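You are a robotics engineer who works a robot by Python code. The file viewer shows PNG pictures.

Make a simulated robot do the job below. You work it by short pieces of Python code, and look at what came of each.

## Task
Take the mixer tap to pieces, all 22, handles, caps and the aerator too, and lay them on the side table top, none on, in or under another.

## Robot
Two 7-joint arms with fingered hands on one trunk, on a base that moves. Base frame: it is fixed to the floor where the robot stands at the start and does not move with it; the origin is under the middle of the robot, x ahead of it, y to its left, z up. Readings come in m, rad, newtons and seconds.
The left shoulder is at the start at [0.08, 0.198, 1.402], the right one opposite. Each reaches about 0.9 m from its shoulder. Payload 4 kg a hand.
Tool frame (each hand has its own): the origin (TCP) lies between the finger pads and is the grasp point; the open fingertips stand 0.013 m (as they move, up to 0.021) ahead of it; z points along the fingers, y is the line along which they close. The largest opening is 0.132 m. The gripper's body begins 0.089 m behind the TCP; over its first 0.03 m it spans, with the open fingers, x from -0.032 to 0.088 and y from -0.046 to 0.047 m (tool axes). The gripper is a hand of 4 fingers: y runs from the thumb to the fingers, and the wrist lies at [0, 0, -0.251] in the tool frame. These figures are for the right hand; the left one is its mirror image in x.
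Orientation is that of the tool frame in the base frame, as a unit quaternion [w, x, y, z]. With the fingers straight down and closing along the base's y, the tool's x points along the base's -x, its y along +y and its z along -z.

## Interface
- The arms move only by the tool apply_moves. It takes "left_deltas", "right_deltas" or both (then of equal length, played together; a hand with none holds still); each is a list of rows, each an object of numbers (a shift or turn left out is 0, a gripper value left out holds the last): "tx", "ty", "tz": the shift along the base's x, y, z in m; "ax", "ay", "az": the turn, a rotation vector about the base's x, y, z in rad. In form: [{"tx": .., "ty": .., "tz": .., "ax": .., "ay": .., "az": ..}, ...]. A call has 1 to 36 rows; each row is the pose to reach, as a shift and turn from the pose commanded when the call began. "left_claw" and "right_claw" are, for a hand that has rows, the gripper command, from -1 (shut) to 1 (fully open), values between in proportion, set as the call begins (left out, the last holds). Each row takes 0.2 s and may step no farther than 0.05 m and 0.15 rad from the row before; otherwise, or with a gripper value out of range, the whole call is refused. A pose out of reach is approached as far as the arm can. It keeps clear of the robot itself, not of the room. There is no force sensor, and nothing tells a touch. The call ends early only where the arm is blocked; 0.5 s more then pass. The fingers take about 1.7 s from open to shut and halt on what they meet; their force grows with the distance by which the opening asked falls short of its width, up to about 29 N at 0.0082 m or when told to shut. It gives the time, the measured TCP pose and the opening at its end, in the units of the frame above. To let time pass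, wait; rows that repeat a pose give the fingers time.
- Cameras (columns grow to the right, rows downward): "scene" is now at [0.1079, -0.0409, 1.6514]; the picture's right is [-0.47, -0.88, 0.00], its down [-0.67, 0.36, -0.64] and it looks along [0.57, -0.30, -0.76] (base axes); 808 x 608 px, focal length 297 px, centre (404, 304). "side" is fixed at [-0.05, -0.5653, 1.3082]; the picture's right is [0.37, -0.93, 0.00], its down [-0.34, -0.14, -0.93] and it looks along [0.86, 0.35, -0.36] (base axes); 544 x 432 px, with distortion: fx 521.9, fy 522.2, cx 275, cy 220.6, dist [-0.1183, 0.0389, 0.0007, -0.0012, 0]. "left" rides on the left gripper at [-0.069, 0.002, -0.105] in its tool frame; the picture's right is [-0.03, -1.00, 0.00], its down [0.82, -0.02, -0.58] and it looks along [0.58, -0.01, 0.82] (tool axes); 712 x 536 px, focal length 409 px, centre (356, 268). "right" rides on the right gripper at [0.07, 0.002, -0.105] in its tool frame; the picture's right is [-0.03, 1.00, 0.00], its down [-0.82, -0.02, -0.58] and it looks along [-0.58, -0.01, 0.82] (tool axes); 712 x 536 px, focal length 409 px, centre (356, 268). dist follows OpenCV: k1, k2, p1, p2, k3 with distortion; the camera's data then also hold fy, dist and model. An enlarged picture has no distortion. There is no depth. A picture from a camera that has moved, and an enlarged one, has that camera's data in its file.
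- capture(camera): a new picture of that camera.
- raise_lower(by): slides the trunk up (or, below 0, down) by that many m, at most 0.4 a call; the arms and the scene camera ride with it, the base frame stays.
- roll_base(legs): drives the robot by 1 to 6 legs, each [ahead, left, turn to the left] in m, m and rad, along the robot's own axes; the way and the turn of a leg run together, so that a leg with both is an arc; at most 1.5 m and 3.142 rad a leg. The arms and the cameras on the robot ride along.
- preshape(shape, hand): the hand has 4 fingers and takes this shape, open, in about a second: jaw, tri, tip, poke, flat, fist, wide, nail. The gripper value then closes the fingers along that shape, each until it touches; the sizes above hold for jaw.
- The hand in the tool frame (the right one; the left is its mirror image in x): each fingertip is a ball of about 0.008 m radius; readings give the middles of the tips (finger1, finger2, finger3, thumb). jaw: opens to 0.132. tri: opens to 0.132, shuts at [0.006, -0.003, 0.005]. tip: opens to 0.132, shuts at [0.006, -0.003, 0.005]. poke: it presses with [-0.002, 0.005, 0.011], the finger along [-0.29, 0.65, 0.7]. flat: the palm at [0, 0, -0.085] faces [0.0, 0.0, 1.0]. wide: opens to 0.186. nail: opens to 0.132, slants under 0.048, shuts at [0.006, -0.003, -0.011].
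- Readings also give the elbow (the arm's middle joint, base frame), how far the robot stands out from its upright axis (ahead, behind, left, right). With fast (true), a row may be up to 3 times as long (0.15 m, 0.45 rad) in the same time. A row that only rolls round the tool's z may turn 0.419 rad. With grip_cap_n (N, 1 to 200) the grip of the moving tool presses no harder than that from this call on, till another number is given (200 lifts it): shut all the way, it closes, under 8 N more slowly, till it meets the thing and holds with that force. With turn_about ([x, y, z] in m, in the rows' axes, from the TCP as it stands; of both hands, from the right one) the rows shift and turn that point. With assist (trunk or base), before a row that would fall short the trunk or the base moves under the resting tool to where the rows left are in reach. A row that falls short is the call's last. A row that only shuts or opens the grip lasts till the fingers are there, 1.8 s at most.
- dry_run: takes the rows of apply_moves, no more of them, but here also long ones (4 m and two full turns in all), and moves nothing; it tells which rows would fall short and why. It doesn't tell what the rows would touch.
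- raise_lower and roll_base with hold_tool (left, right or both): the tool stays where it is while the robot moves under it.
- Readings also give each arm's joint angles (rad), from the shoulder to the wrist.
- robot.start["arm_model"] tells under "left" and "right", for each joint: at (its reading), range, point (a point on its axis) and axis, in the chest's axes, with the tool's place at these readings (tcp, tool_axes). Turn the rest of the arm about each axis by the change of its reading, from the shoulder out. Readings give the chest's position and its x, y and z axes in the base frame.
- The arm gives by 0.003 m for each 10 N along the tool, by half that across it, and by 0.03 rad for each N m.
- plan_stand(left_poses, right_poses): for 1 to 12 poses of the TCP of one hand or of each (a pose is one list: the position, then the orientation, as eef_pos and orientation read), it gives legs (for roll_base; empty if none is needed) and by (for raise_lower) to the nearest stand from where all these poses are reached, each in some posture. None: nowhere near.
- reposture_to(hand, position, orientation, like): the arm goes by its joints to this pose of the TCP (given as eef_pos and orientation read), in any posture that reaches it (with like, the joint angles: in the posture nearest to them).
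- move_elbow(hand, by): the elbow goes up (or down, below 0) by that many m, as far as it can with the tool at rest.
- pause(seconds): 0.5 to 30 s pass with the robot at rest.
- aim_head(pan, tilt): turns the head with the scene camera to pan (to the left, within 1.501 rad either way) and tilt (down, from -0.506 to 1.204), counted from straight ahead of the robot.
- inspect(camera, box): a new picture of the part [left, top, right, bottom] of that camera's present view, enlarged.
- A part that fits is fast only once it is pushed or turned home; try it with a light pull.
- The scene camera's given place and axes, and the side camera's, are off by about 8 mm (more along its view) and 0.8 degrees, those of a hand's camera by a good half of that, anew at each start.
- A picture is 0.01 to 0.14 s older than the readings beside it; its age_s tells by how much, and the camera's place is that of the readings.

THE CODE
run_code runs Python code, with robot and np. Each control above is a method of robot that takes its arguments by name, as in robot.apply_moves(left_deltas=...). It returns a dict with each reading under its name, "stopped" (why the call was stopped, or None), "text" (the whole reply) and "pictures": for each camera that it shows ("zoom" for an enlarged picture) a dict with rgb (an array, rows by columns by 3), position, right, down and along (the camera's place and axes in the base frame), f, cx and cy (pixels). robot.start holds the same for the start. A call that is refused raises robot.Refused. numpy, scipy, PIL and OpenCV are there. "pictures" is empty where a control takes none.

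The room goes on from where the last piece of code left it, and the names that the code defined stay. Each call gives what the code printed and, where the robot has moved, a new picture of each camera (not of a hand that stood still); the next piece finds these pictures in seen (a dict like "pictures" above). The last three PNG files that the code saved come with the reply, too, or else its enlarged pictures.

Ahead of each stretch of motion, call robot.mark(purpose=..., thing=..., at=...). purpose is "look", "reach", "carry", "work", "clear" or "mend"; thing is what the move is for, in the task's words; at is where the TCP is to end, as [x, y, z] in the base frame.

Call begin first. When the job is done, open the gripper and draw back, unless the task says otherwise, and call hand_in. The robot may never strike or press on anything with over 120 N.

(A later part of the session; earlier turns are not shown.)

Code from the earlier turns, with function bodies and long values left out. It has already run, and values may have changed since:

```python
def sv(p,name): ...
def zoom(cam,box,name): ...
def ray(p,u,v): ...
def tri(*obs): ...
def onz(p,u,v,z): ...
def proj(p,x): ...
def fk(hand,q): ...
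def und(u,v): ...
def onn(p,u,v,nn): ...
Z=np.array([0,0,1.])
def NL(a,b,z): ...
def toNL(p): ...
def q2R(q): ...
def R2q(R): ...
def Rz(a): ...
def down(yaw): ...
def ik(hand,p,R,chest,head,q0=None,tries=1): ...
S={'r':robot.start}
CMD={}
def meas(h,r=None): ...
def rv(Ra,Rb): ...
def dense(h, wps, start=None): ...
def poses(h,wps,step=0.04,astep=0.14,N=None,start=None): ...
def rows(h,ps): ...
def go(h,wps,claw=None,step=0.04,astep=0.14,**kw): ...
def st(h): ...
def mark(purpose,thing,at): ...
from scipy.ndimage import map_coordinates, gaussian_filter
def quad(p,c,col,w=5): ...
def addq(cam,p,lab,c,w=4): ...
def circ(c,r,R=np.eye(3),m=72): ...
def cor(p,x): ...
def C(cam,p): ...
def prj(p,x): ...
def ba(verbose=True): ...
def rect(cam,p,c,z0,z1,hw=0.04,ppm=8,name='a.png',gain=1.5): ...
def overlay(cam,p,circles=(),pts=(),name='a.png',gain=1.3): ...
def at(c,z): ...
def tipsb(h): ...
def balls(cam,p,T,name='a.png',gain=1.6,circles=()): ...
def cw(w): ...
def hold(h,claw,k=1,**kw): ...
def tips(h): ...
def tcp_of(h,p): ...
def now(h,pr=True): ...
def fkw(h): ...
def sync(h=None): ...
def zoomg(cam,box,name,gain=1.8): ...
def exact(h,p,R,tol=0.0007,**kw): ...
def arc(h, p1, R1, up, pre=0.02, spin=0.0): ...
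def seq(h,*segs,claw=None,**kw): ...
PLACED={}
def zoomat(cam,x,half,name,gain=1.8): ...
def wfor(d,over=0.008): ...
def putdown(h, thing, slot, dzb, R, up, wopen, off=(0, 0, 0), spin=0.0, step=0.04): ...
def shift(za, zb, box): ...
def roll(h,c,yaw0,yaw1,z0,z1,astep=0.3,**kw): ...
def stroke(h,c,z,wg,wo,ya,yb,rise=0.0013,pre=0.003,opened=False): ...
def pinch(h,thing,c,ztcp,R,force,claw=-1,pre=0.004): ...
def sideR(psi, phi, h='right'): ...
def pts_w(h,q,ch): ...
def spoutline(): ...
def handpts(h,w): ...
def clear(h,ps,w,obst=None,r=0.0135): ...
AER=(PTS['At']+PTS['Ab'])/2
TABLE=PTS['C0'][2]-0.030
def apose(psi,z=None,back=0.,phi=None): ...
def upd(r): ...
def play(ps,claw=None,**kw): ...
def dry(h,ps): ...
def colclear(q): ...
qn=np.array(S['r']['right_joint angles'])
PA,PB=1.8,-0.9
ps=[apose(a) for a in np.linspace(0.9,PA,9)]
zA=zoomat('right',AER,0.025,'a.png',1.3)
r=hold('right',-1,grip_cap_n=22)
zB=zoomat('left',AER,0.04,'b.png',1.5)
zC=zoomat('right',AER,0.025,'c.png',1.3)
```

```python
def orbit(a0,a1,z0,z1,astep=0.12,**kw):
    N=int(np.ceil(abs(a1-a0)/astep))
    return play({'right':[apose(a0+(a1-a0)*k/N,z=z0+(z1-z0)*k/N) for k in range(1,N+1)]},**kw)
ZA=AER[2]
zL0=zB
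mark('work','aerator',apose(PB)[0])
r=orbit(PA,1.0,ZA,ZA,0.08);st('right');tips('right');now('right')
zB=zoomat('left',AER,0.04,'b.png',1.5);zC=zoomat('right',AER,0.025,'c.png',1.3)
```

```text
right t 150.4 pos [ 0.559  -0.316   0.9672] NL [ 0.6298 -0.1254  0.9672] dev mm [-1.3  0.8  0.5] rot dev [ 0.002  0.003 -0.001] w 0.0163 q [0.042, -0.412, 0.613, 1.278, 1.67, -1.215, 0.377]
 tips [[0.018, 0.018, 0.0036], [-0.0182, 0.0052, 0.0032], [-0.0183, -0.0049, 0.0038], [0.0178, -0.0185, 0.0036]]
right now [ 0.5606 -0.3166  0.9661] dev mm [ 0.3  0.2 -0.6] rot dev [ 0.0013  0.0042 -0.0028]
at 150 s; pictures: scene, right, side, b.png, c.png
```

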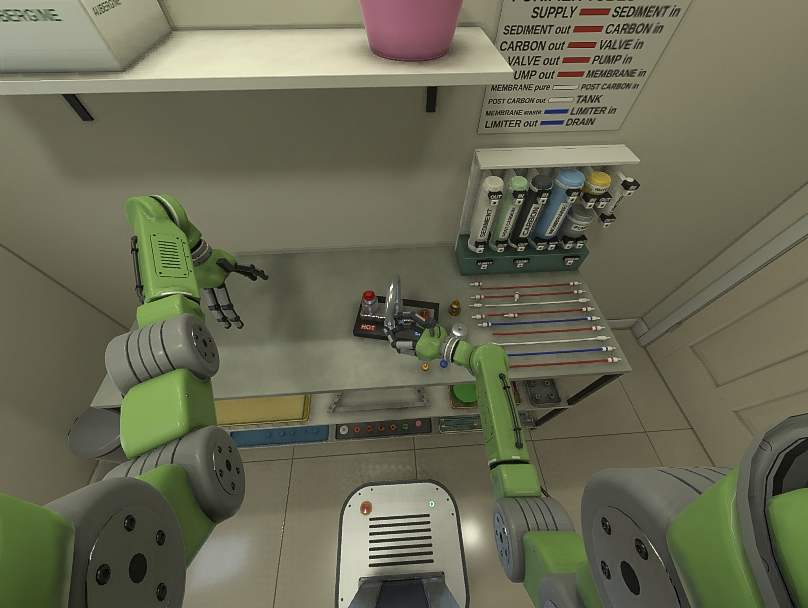

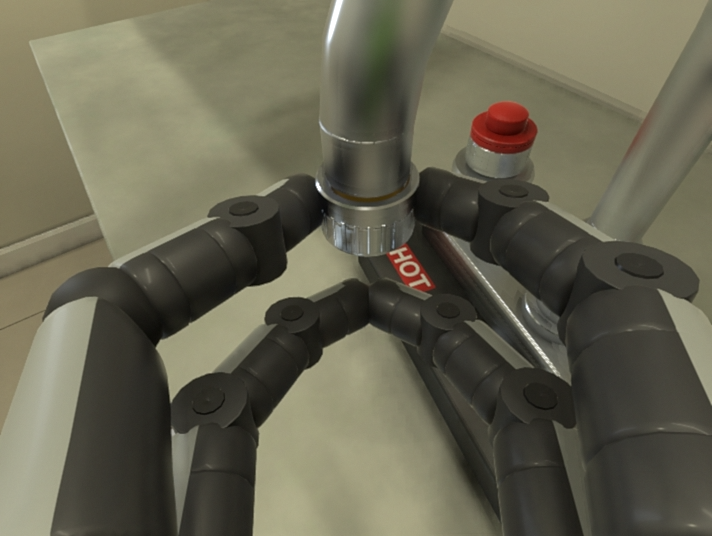

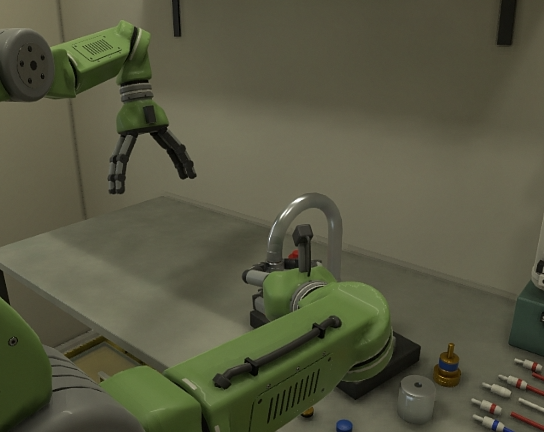

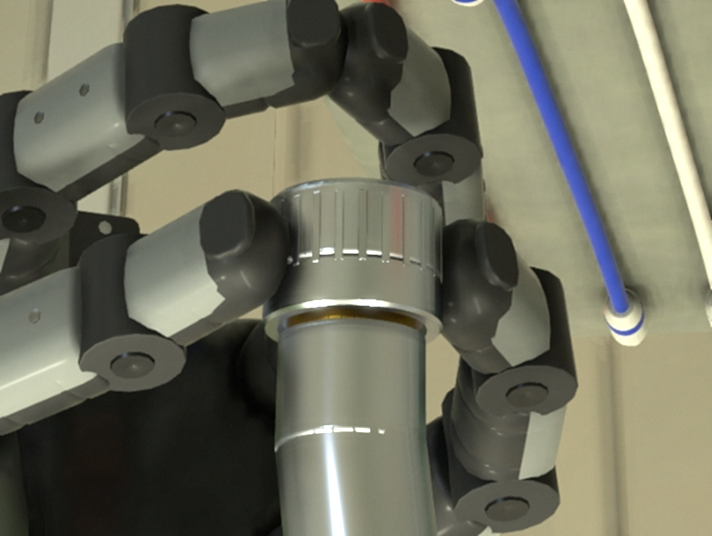

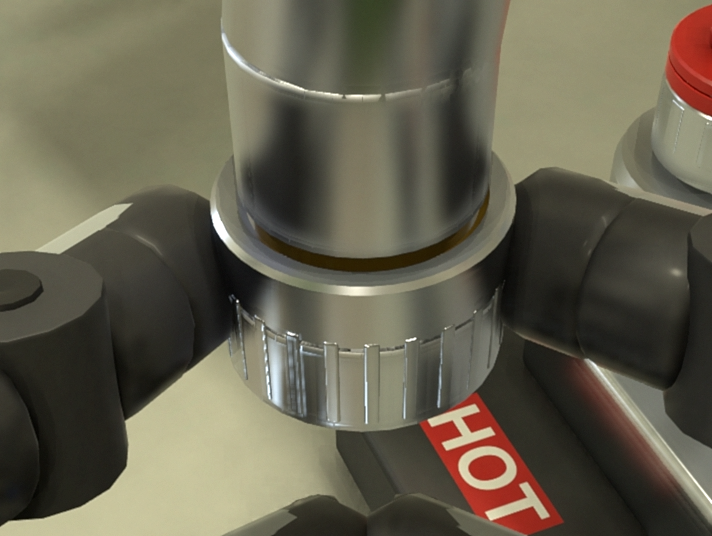

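```python
r=orbit(1.0,PB,ZA-0.0005,ZA-0.0008-0.002,0.11);st('right');tips('right');now('right')
zB=zoomat('left',AER,0.04,'b.png',1.5);zC=zoomat('right',AER,0.025,'c.png',1.3)
```

```text
right t 154.5 pos [ 0.5622 -0.3029  0.9659] NL [ 0.6287 -0.1119  0.9659] dev mm [-1.9  0.1  2. ] rot dev [-0.003 -0.009 -0.004] w 0.0154 q [-0.955, 0.323, 0.787, 0.061, 1.166, 2.147, -0.272]
 tips [[0.0177, 0.0179, 0.0051], [-0.0182, 0.0052, 0.0032], [-0.0183, -0.0049, 0.0038], [0.0189, -0.0193, 0.0054]]
right now [ 0.5636 -0.3021  0.9647] dev mm [-0.5  0.9  0.8] rot dev [-0.0007 -0.0092 -0.0051]
at 154 s; pictures: scene, right, side, b.png, c.png
```

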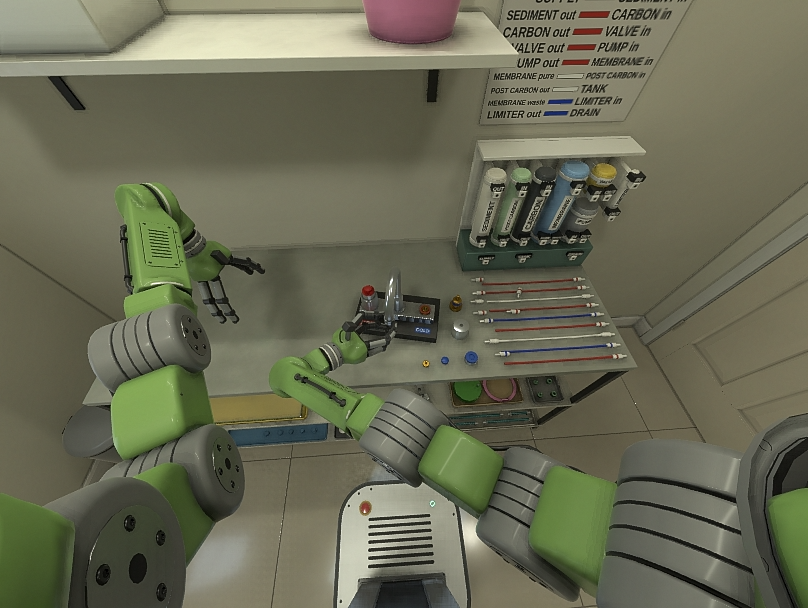

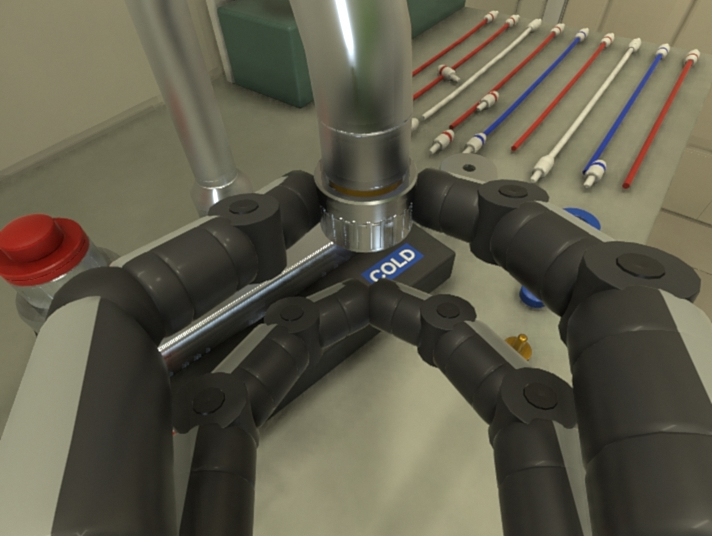

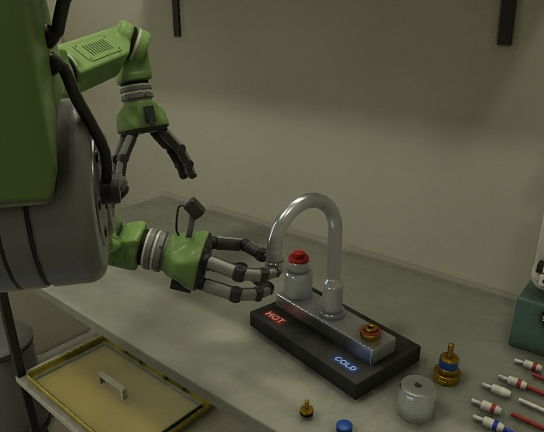

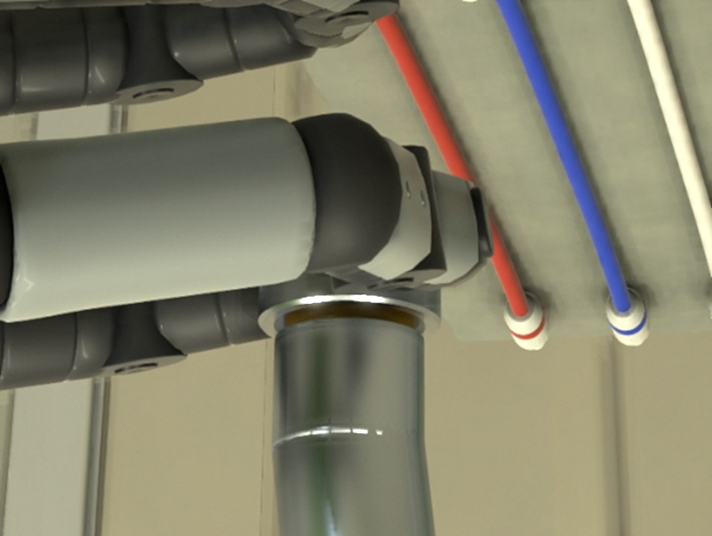

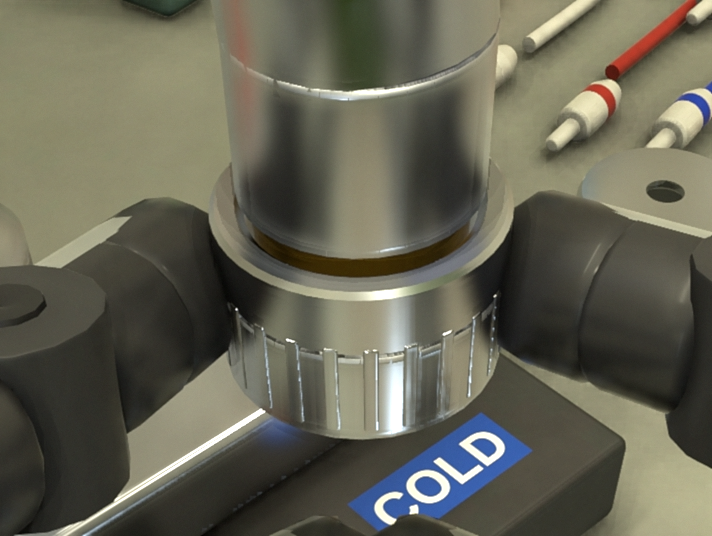

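```python
def gap(z):
    # distance (mm) between the tube's seam and the aerator's top rim highlight, left camera
    g=z['rgb'].astype(float).mean(2)[:,315:385].mean(1);g=gaussian_filter(g,1.0)
    s=415+np.argmax(g[415:450]-gaussian_filter(g,6)[415:450]);t=225+np.argmax((g-gaussian_filter(g,8))[225:315])
    return (s-t)/(z['f']/np.linalg.norm(AER-z['position']))*1e3
G0=gap(zL0);G=[gap(zB)-G0];print(G)
PB0=PB;PB=-0.8
def astroke(a_from):
    z=ZA-G[-1]*1e-3
    play({'right':[apose(a_from,z=z)]*2},{'right':cw(0.047)});sync('right')
    orbit(a_from,PA,z,z,0.135)
    exact('right',*apose(PA,z=z),tol=0.0015)
    hold('right',-1);now('right')
    orbit(PA,PB,z,z-0.0008-0.003,0.125);tips('right');now('right')
    zz=zoomat('left',AER,0.04,'b.png',1.5);G.append(gap(zz)-G0);print('down mm',np.round(G,2),S['r']['right_joint angles'],S['r']['chest position'])
    return G[-1]-G[-2]
d=astroke(PB0)
if 0.4<d<1.3: d=astroke(PB)
zC=zoomat('right',AER,0.025,'c.png',1.3)
```

```text
[np.float64(0.8834442598602728)]
right now [ 0.5663 -0.3201  0.9648] dev mm [-0.1 -0.1 -1.1] rot dev [-0.0022  0.0065  0.0058]
 tips [[0.0179, 0.0174, 0.0052], [-0.0179, 0.0053, 0.0042], [-0.0181, -0.0049, 0.0043], [0.0181, -0.0194, 0.0034]]
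right now [ 0.5628 -0.3026  0.9626] dev mm [-0.5  0.7  0.5] rot dev [-0.0026 -0.0027  0.0015]
down mm [0.88 1.61] [-0.969, 0.124, 0.941, 0.157, 1.183, 2.046, -0.297] [0.0758, -0.1484, 1.3806]
right now [ 0.5662 -0.3192  0.9658] dev mm [-0.2  0.8  0.7] rot dev [-0.002   0.0002 -0.0028]
 tips [[0.0183, 0.0182, 0.0055], [-0.018, 0.0052, 0.0034], [-0.0173, -0.0054, 0.0037], [0.0194, -0.0173, 0.0033]]
right now [ 0.5634 -0.304   0.9631] dev mm [ 0.1 -0.6  1.8] rot dev [-0.0006  0.004  -0.0051]
down mm [0.88 1.61 2.45] [-0.963, 0.131, 0.976, 0.108, 1.187, 2.044, -0.293] [0.074, -0.1504, 1.3766]
at 180 s; pictures: scene, right, side, b.png, c.png
```

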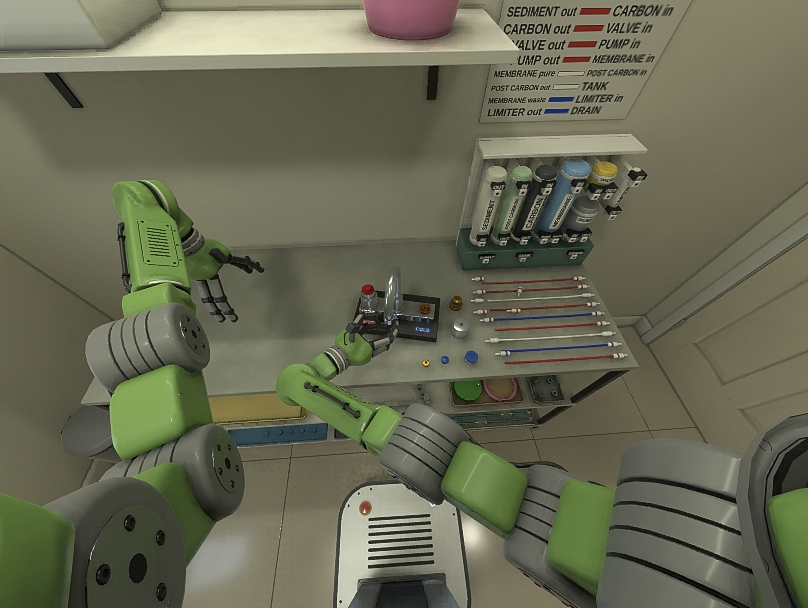

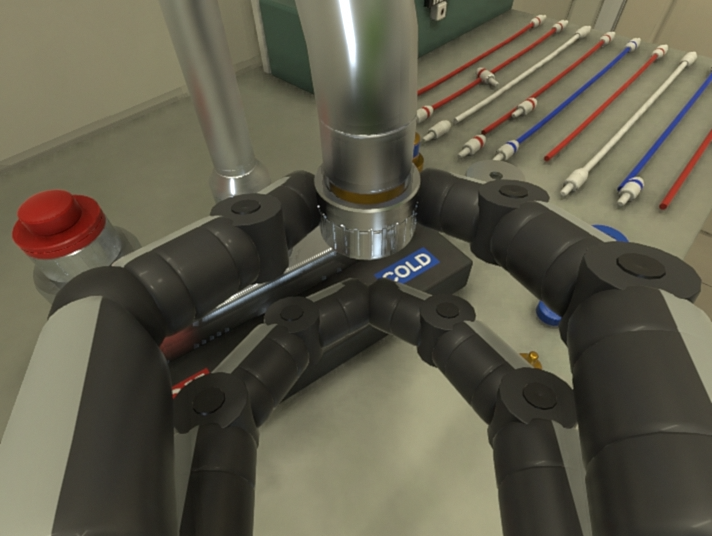

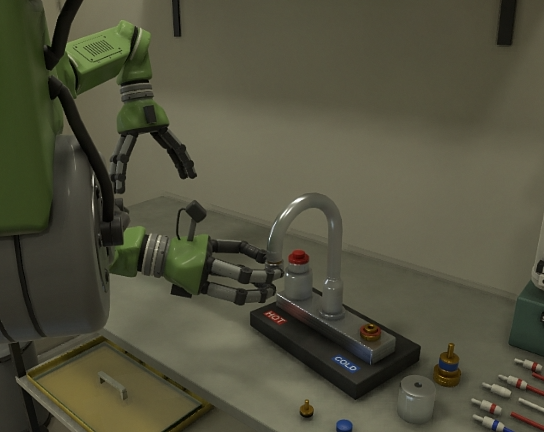

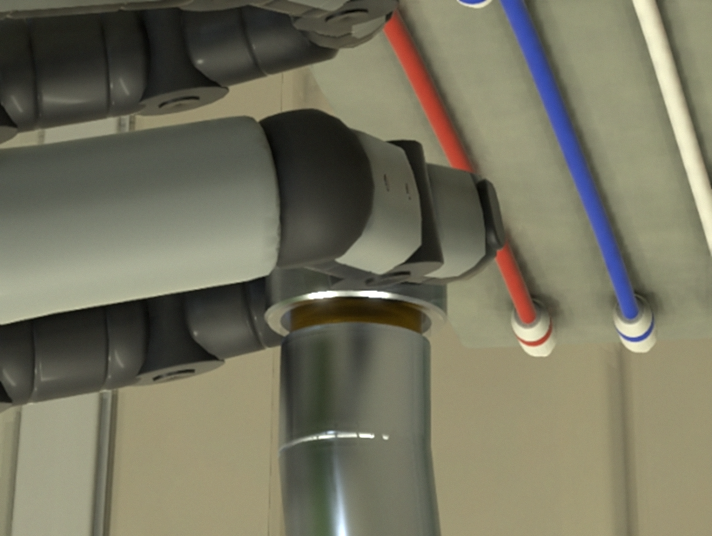

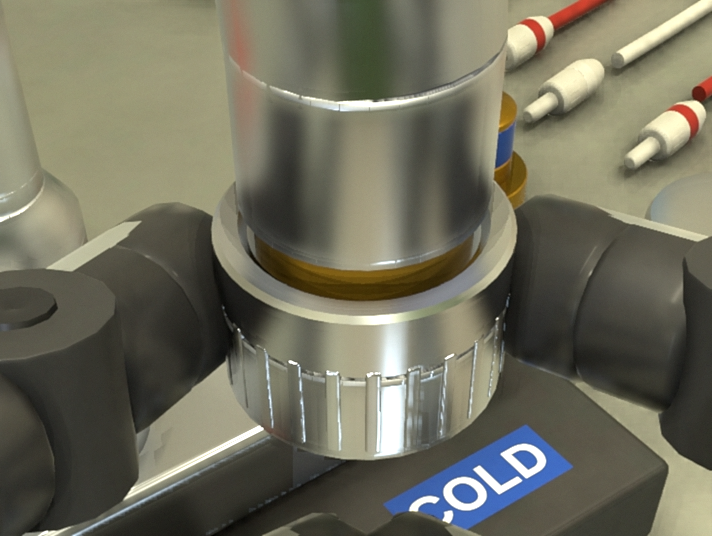

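```python
for k in range(3):
    d=astroke(PB)
    if not 0.4<d<1.15: break
zC=zoomat('right',AER,0.025,'c.png',1.3)
```

```text
right now [ 0.565  -0.3205  0.9654] dev mm [-1.1  0.5  2.1] rot dev [-0.0019 -0.0008 -0.0032]
 tips [[0.0176, 0.0185, 0.0035], [-0.018, 0.0048, 0.0051], [-0.0181, -0.0047, 0.0051], [0.0188, -0.0183, 0.0036]]
right now [ 0.5626 -0.3013  0.9631] dev mm [-0.7  2.   2.6] rot dev [ 0.0011  0.0036 -0.0024]
down mm [0.88 1.61 2.45 3.27] [-0.969, 0.133, 0.939, 0.155, 1.183, 2.053, -0.307] [0.0767, -0.1481, 1.3798]
right now [ 0.5655 -0.3195  0.9647] dev mm [-0.8  0.5  1.3] rot dev [-0.0116 -0.0008  0.0029]
 tips [[0.0179, 0.0177, 0.0045], [-0.0182, 0.0052, 0.003], [-0.018, -0.0051, 0.0034], [0.0195, -0.0167, 0.0045]]
right now [ 0.5646 -0.305   0.9622] dev mm [ 1.3 -1.6  2.5] rot dev [ 0.0082  0.0054 -0.0007]
down mm [0.88 1.61 2.45 3.27 3.82] [-0.963, 0.126, 0.965, 0.127, 1.199, 2.033, -0.288] [0.0754, -0.1496, 1.3797]
right now [ 0.5675 -0.3193  0.9614] dev mm [ 1.1  0.7 -1.5] rot dev [-0.0031 -0.001  -0.0033]
 tips [[0.0177, 0.0176, 0.0047], [-0.0182, 0.0048, 0.0037], [-0.0175, -0.0054, 0.0043], [0.0184, -0.0197, 0.0036]]
right now [ 0.5633 -0.3024  0.96  ] dev mm [-0.   0.9  0.9] rot dev [-0.0033 -0.004  -0.0016]
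down mm [0.88 1.61 2.45 3.27 3.82 4.6 ] [-0.967, 0.134, 0.932, 0.155, 1.18, 2.049, -0.298] [0.0745, -0.1481, 1.3773]
at 220 s; pictures: scene, right, side, b.png, c.png
```

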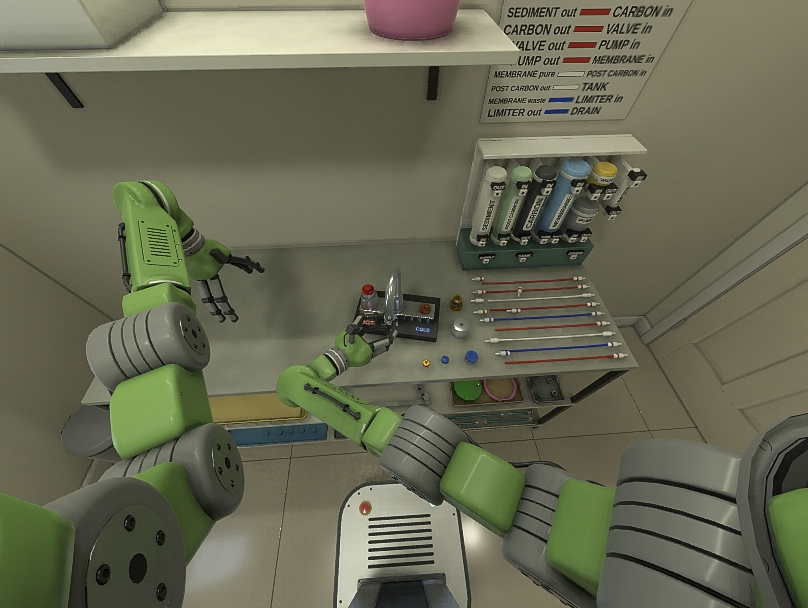

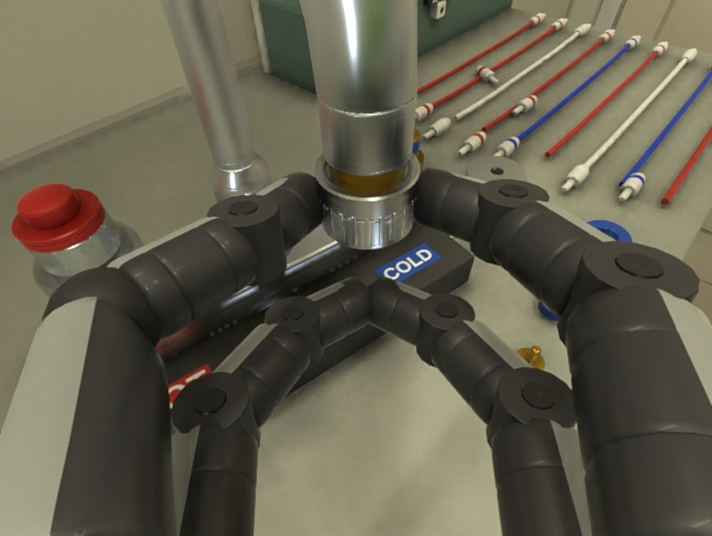

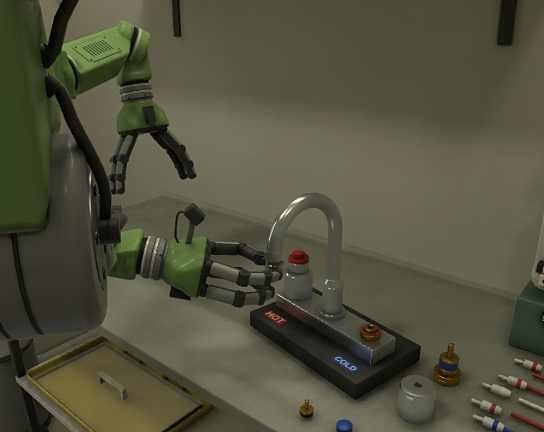

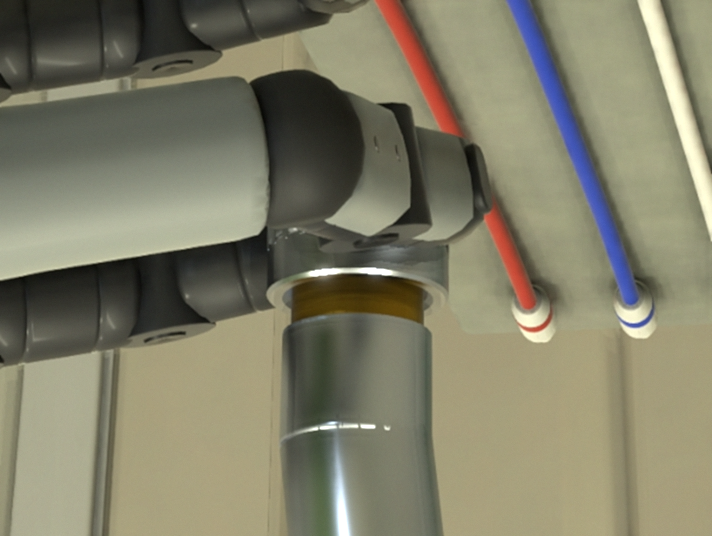

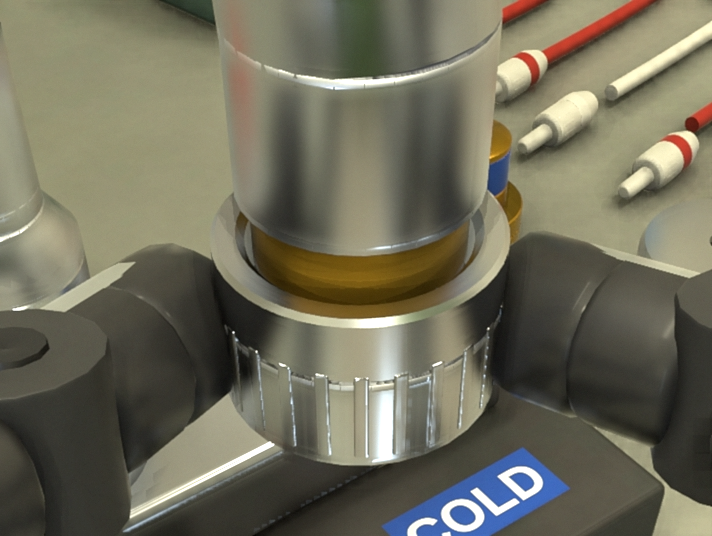

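```python
d=astroke(PB)
zC=zoomat('right',AER,0.025,'c.png',1.3)
```

```text
right now [ 0.5663 -0.3196  0.961 ] dev mm [-0.1  0.2 -0.1] rot dev [ 0.0002 -0.0003 -0.0004]
 tips [[0.0182, 0.0184, 0.0049], [-0.0184, 0.0052, 0.0031], [-0.0178, -0.0054, 0.0034], [0.0187, -0.0185, 0.0049]]
right now [ 0.5654 -0.3058  0.9607] dev mm [ 2.1 -2.5  2.4] rot dev [0.003  0.0008 0.0031]
down mm [0.88 1.61 2.45 3.27 3.82 4.6  5.39] [-0.963, 0.129, 0.949, 0.143, 1.189, 2.035, -0.293] [0.0752, -0.1511, 1.3776]
at 233 s; pictures: scene, side, b.png, c.png
```

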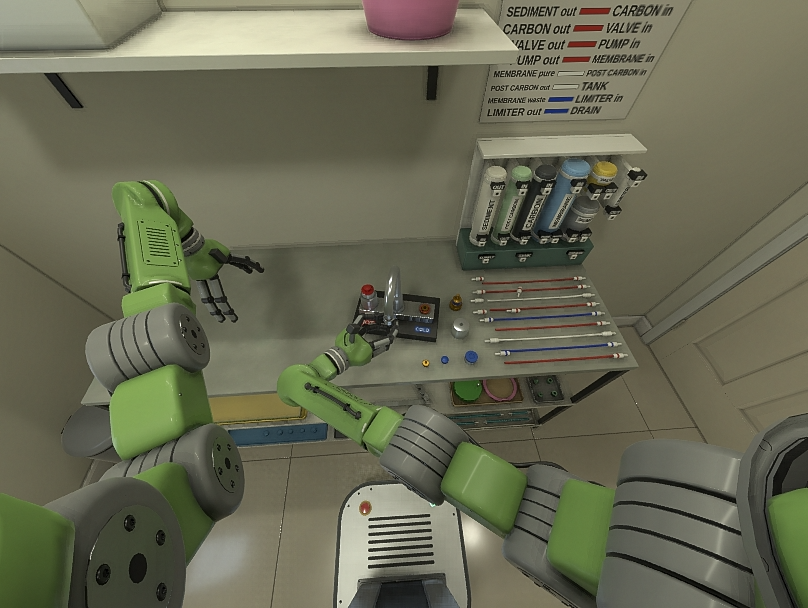

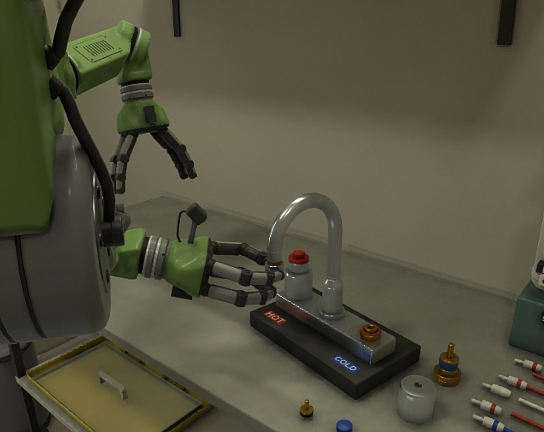

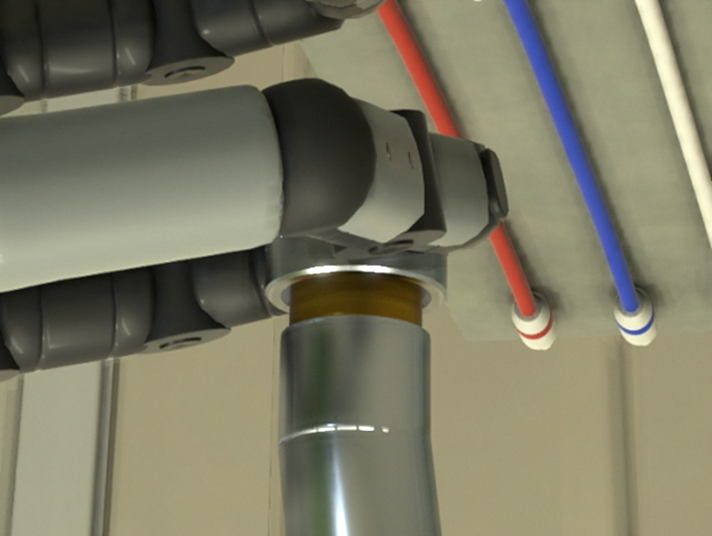

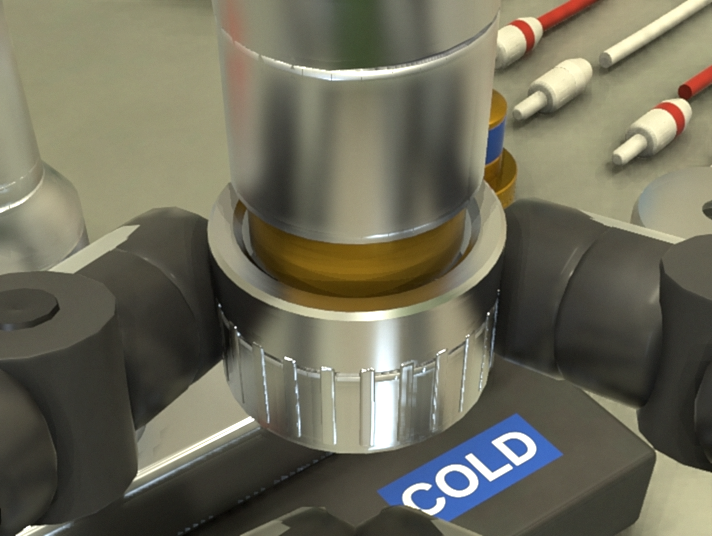

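```python
z=ZA-G[-1]*1e-3
orbit(PB,-0.55,z-0.002,z,0.125)
d=astroke(-0.55)
zC=zoomat('right',AER,0.025,'c.png',1.3)
```

```text
right now [ 0.5646 -0.3219  0.9599] dev mm [-1.8 -1.9 -1.4] rot dev [-0.0041  0.0036  0.0009]
 tips [[0.0179, 0.0187, 0.0038], [-0.0176, 0.0044, 0.0036], [-0.0176, -0.0057, 0.0034], [0.0179, -0.018, 0.0042]]
right now [ 0.5633 -0.3031  0.9559] dev mm [ 0.   0.3 -1.6] rot dev [ 0.0015  0.0048 -0.0049]
down mm [0.88 1.61 2.45 3.27 3.82 4.6  5.39 9.19] [-0.965, 0.136, 0.939, 0.136, 1.19, 2.044, -0.288] [0.0768, -0.1489, 1.3763]
at 247 s; pictures: scene, right, side, b.png, c.png
```

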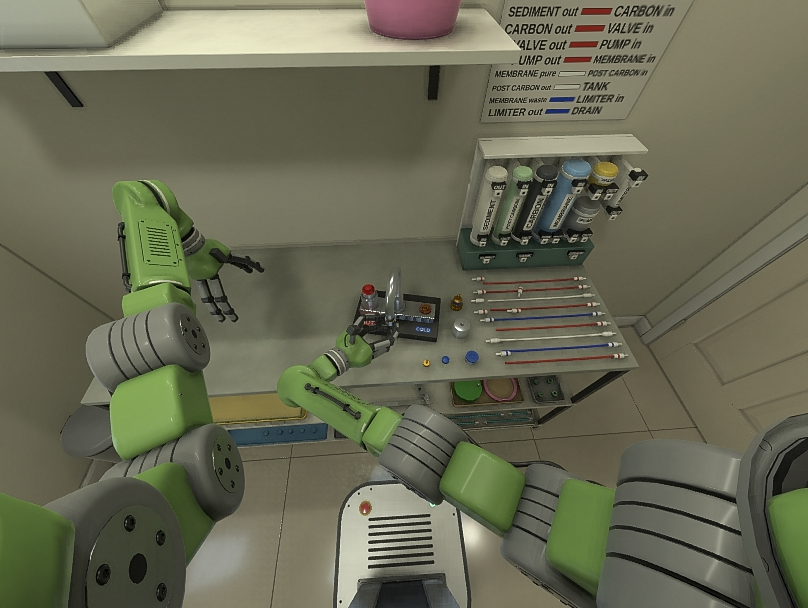

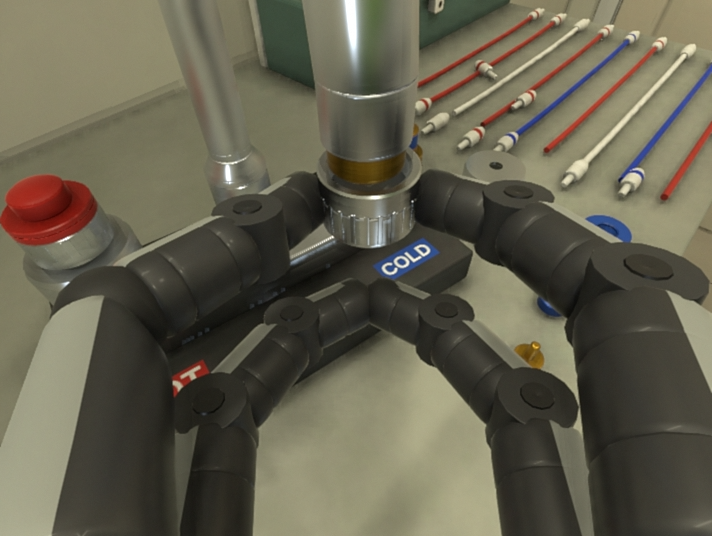

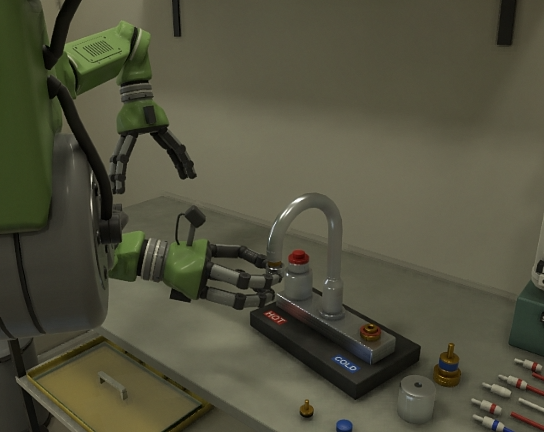

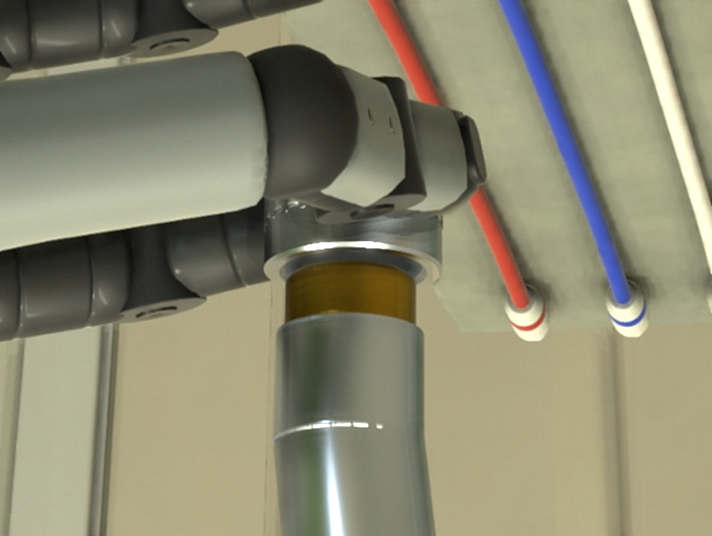

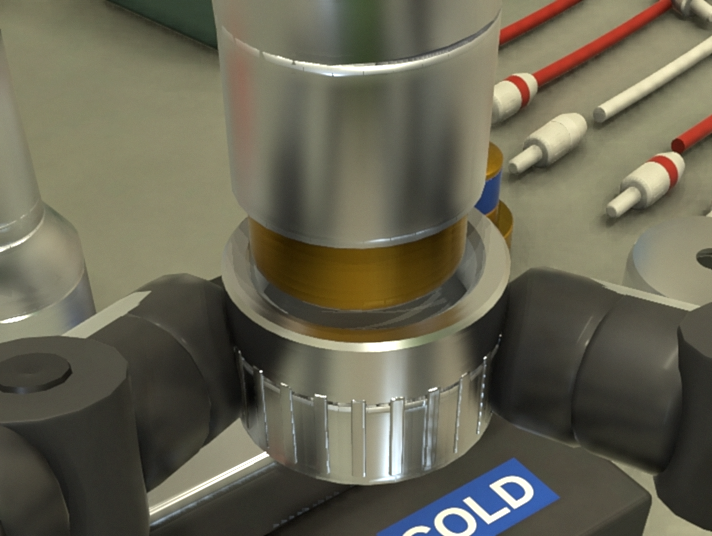

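```python
p0,R0=CMD['right']
mark('carry','aerator',p0-Z*0.04)
r=go('right',[(p0-Z*0.04,R0)],step=0.008);tips('right');p,R=now('right');st('right')
HC=p+R@np.array([0.018,0,0.0045])
zA=zoomat('right',HC+Z*0.005,0.018,'a.png',1.6);zB=zoomat('left',HC+Z*0.025,0.05,'b.png',1.6);zC=zoomat('side',HC+Z*0.025,0.045,'c.png',1.8)
```

```text
tips [[0.0179, 0.0187, 0.0038], [-0.0176, 0.0044, 0.0036], [-0.0176, -0.0057, 0.0034], [0.0179, -0.018, 0.0042]]
right now [ 0.5638 -0.3042  0.9171] dev mm [ 0.5 -0.9 -0.4] rot dev [ 0.0005  0.0037 -0.0038]
right t 248.4 pos [ 0.562  -0.303   0.9177] NL [ 0.6286 -0.1121  0.9177] dev mm [-1.3  0.3  0.1] rot dev [-0.     0.005 -0.003] w 0.015 q [-0.965, 0.274, 0.7, 0.134, 1.223, 1.995, -0.164]
at 248 s; pictures: scene, right, side, a.png, b.png, c.png
```

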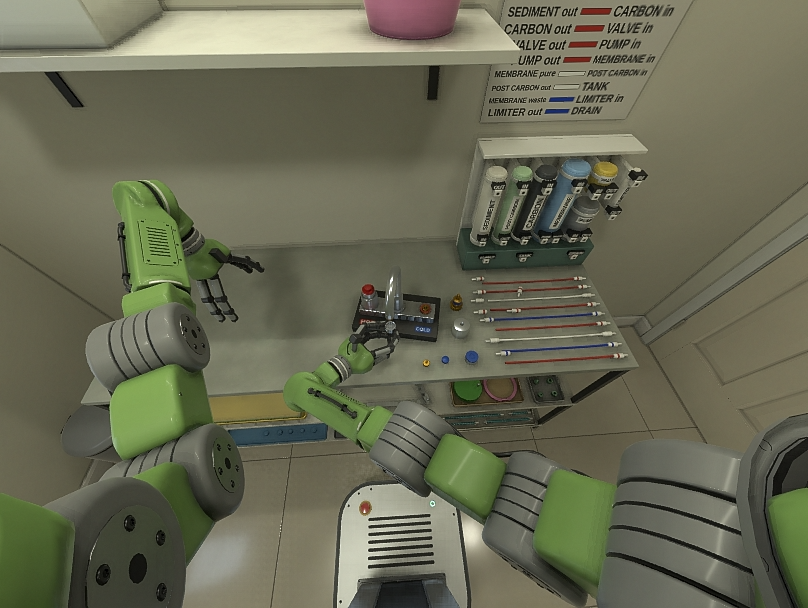

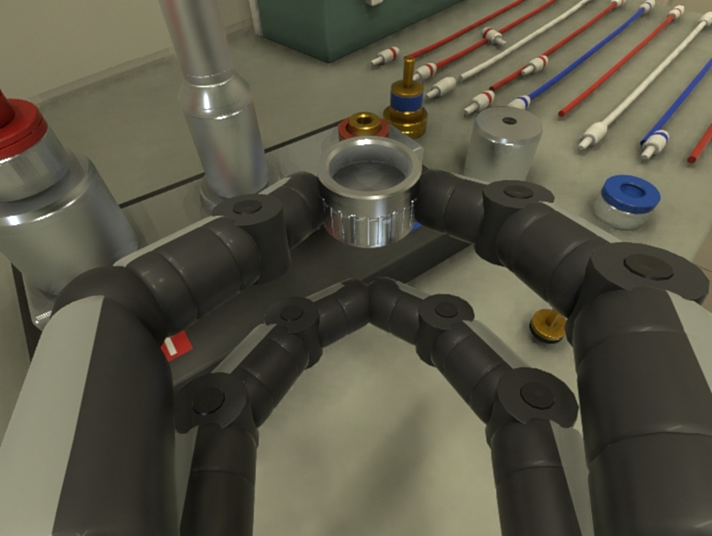

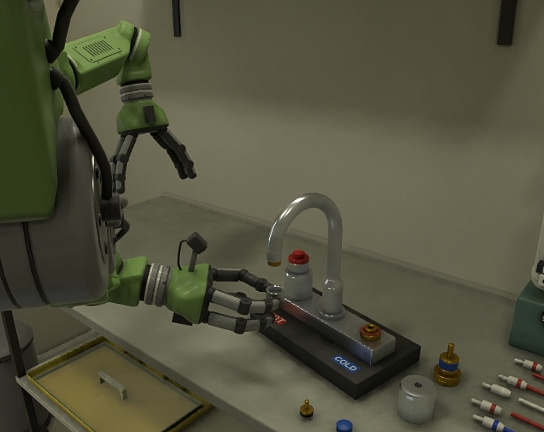

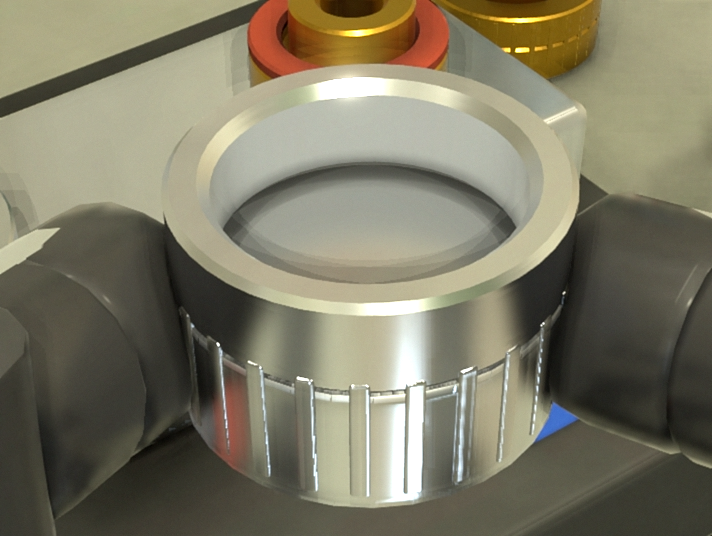

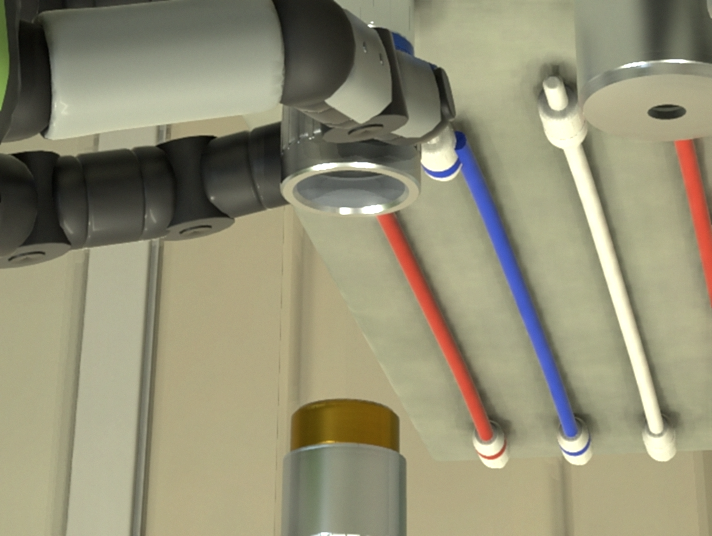

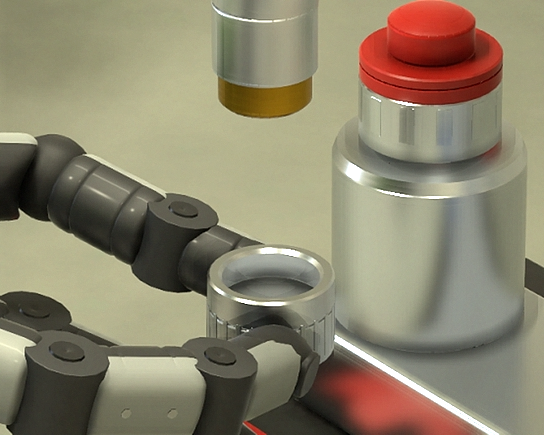

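```python
def gp(c,psi,phi):
    R=sideR(psi-0.318,phi);return np.array(c)-R@np.array([0.018,0,0.0045]),R
slot=NL(0.60,-0.035,TABLE);PLACED['aerator']=slot
PH=1.08;zp=TABLE+0.036*np.cos(PH)+0.0105
w=[gp(NL(0.615,-0.07,0.925),-0.8,0.4),gp(at(slot,0.87),-0.8,0.9),gp(at(slot,zp+0.012),-0.8,PH)]
ps=poses('right',w,0.025,0.1)+[gp(at(slot,zp+0.006),-0.8,PH),gp(at(slot,zp+0.002),-0.8,PH)]
print(zp,clear('right',ps,0.02,spoutline()[:-2]),dry('right',ps))
mark('carry','aerator',ps[-1][0])
r=play({'right':ps});tips('right');p,R=now('right');st('right')
zA=zoomat('side',at(slot,0.825),0.04,'a.png',1.8);zB=zoomat('left',at(slot,0.825),0.04,'b.png',1.6)
```

```text
0.8291767017819155 (array([0.03 , 0.042, 0.056, 0.067, 0.079, 0.09 , 0.089, 0.086, 0.075,
       0.065, 0.066, 0.067]), np.float64(0.803)) every row is in reach
 tips [[0.0179, 0.0187, 0.0038], [-0.0176, 0.0044, 0.0036], [-0.0176, -0.0057, 0.0034], [0.0179, -0.018, 0.0042]]
right now [ 0.5515 -0.2049  0.8256] dev mm [ 0.4 -0.3 -1. ] rot dev [ 0.0006  0.0022 -0.0014]
right t 251.3 pos [ 0.5495 -0.2047  0.826 ] NL [ 0.586  -0.0226  0.826 ] dev mm [-1.6 -0.  -0.7] rot dev [-0.001  0.003  0.001] w 0.015 q [-0.89, 0.222, 0.759, 0.375, 2.121, 1.726, -0.323]
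at 251 s; pictures: scene, right, side, a.png, b.png
```

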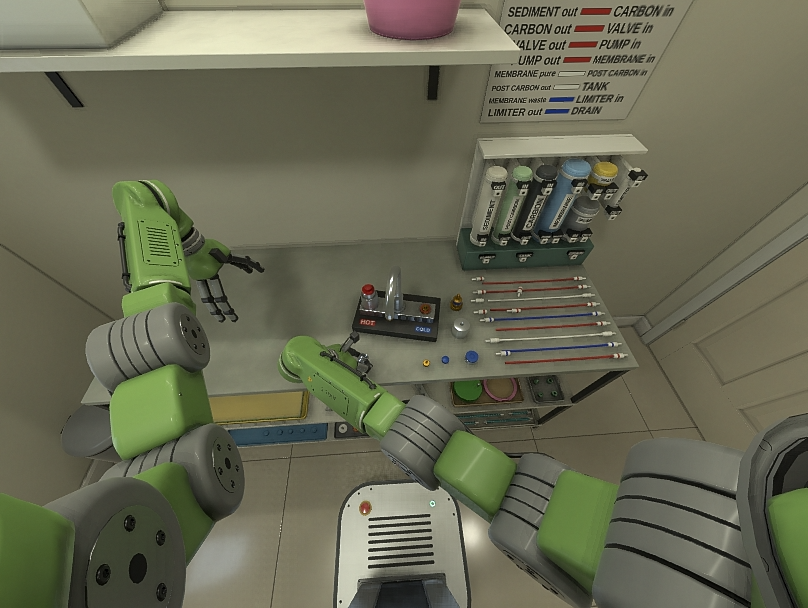

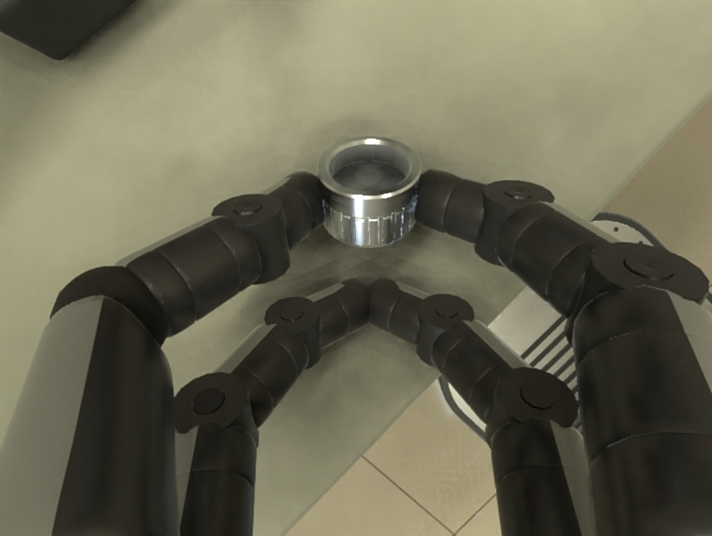

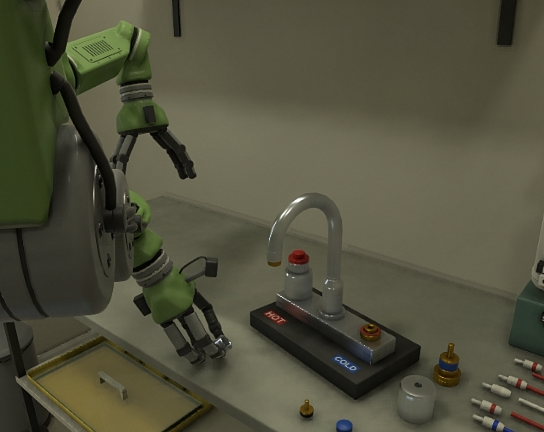

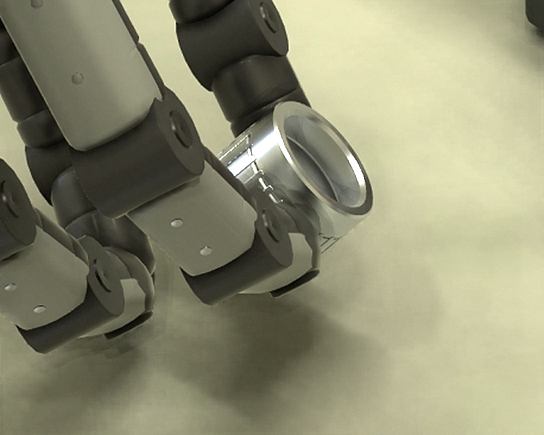

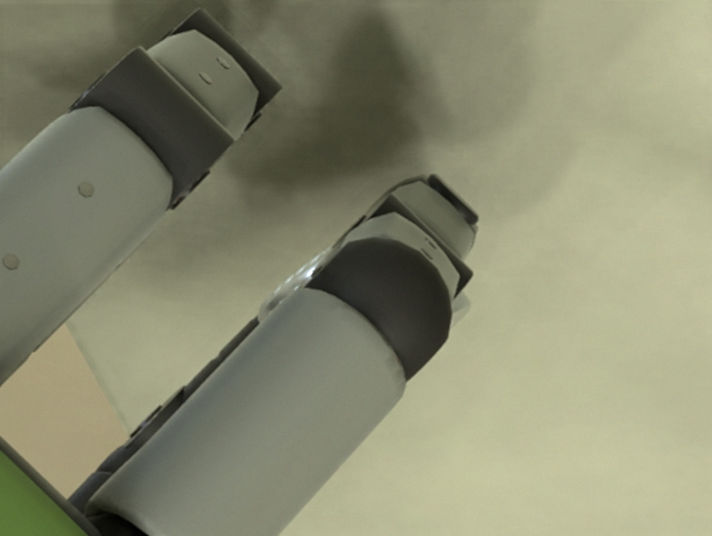

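```python
p0,R0=CMD['right'];r=go('right',[(p0-Z*0.002,R0)])
mark('clear','aerator',p0+Z*0.06)
r=hold('right',cw(0.036),k=2);tips('right');now('right')
zA=zoomat('side',at(slot,0.82),0.04,'a.png',1.8);zB=zoomat('right',at(slot,0.815),0.03,'b.png',1.4)
```

```text
tips [[0.018, 0.0256, 0.0048], [-0.0179, 0.026, 0.0052], [-0.0179, -0.0252, 0.005], [0.0175, -0.0247, 0.0051]]
right now [ 0.5505 -0.2039  0.8231] dev mm [-0.6  0.7 -1.5] rot dev [ 0.0013 -0.     -0.0026]
at 253 s; pictures: scene, right, side, a.png, b.png
```

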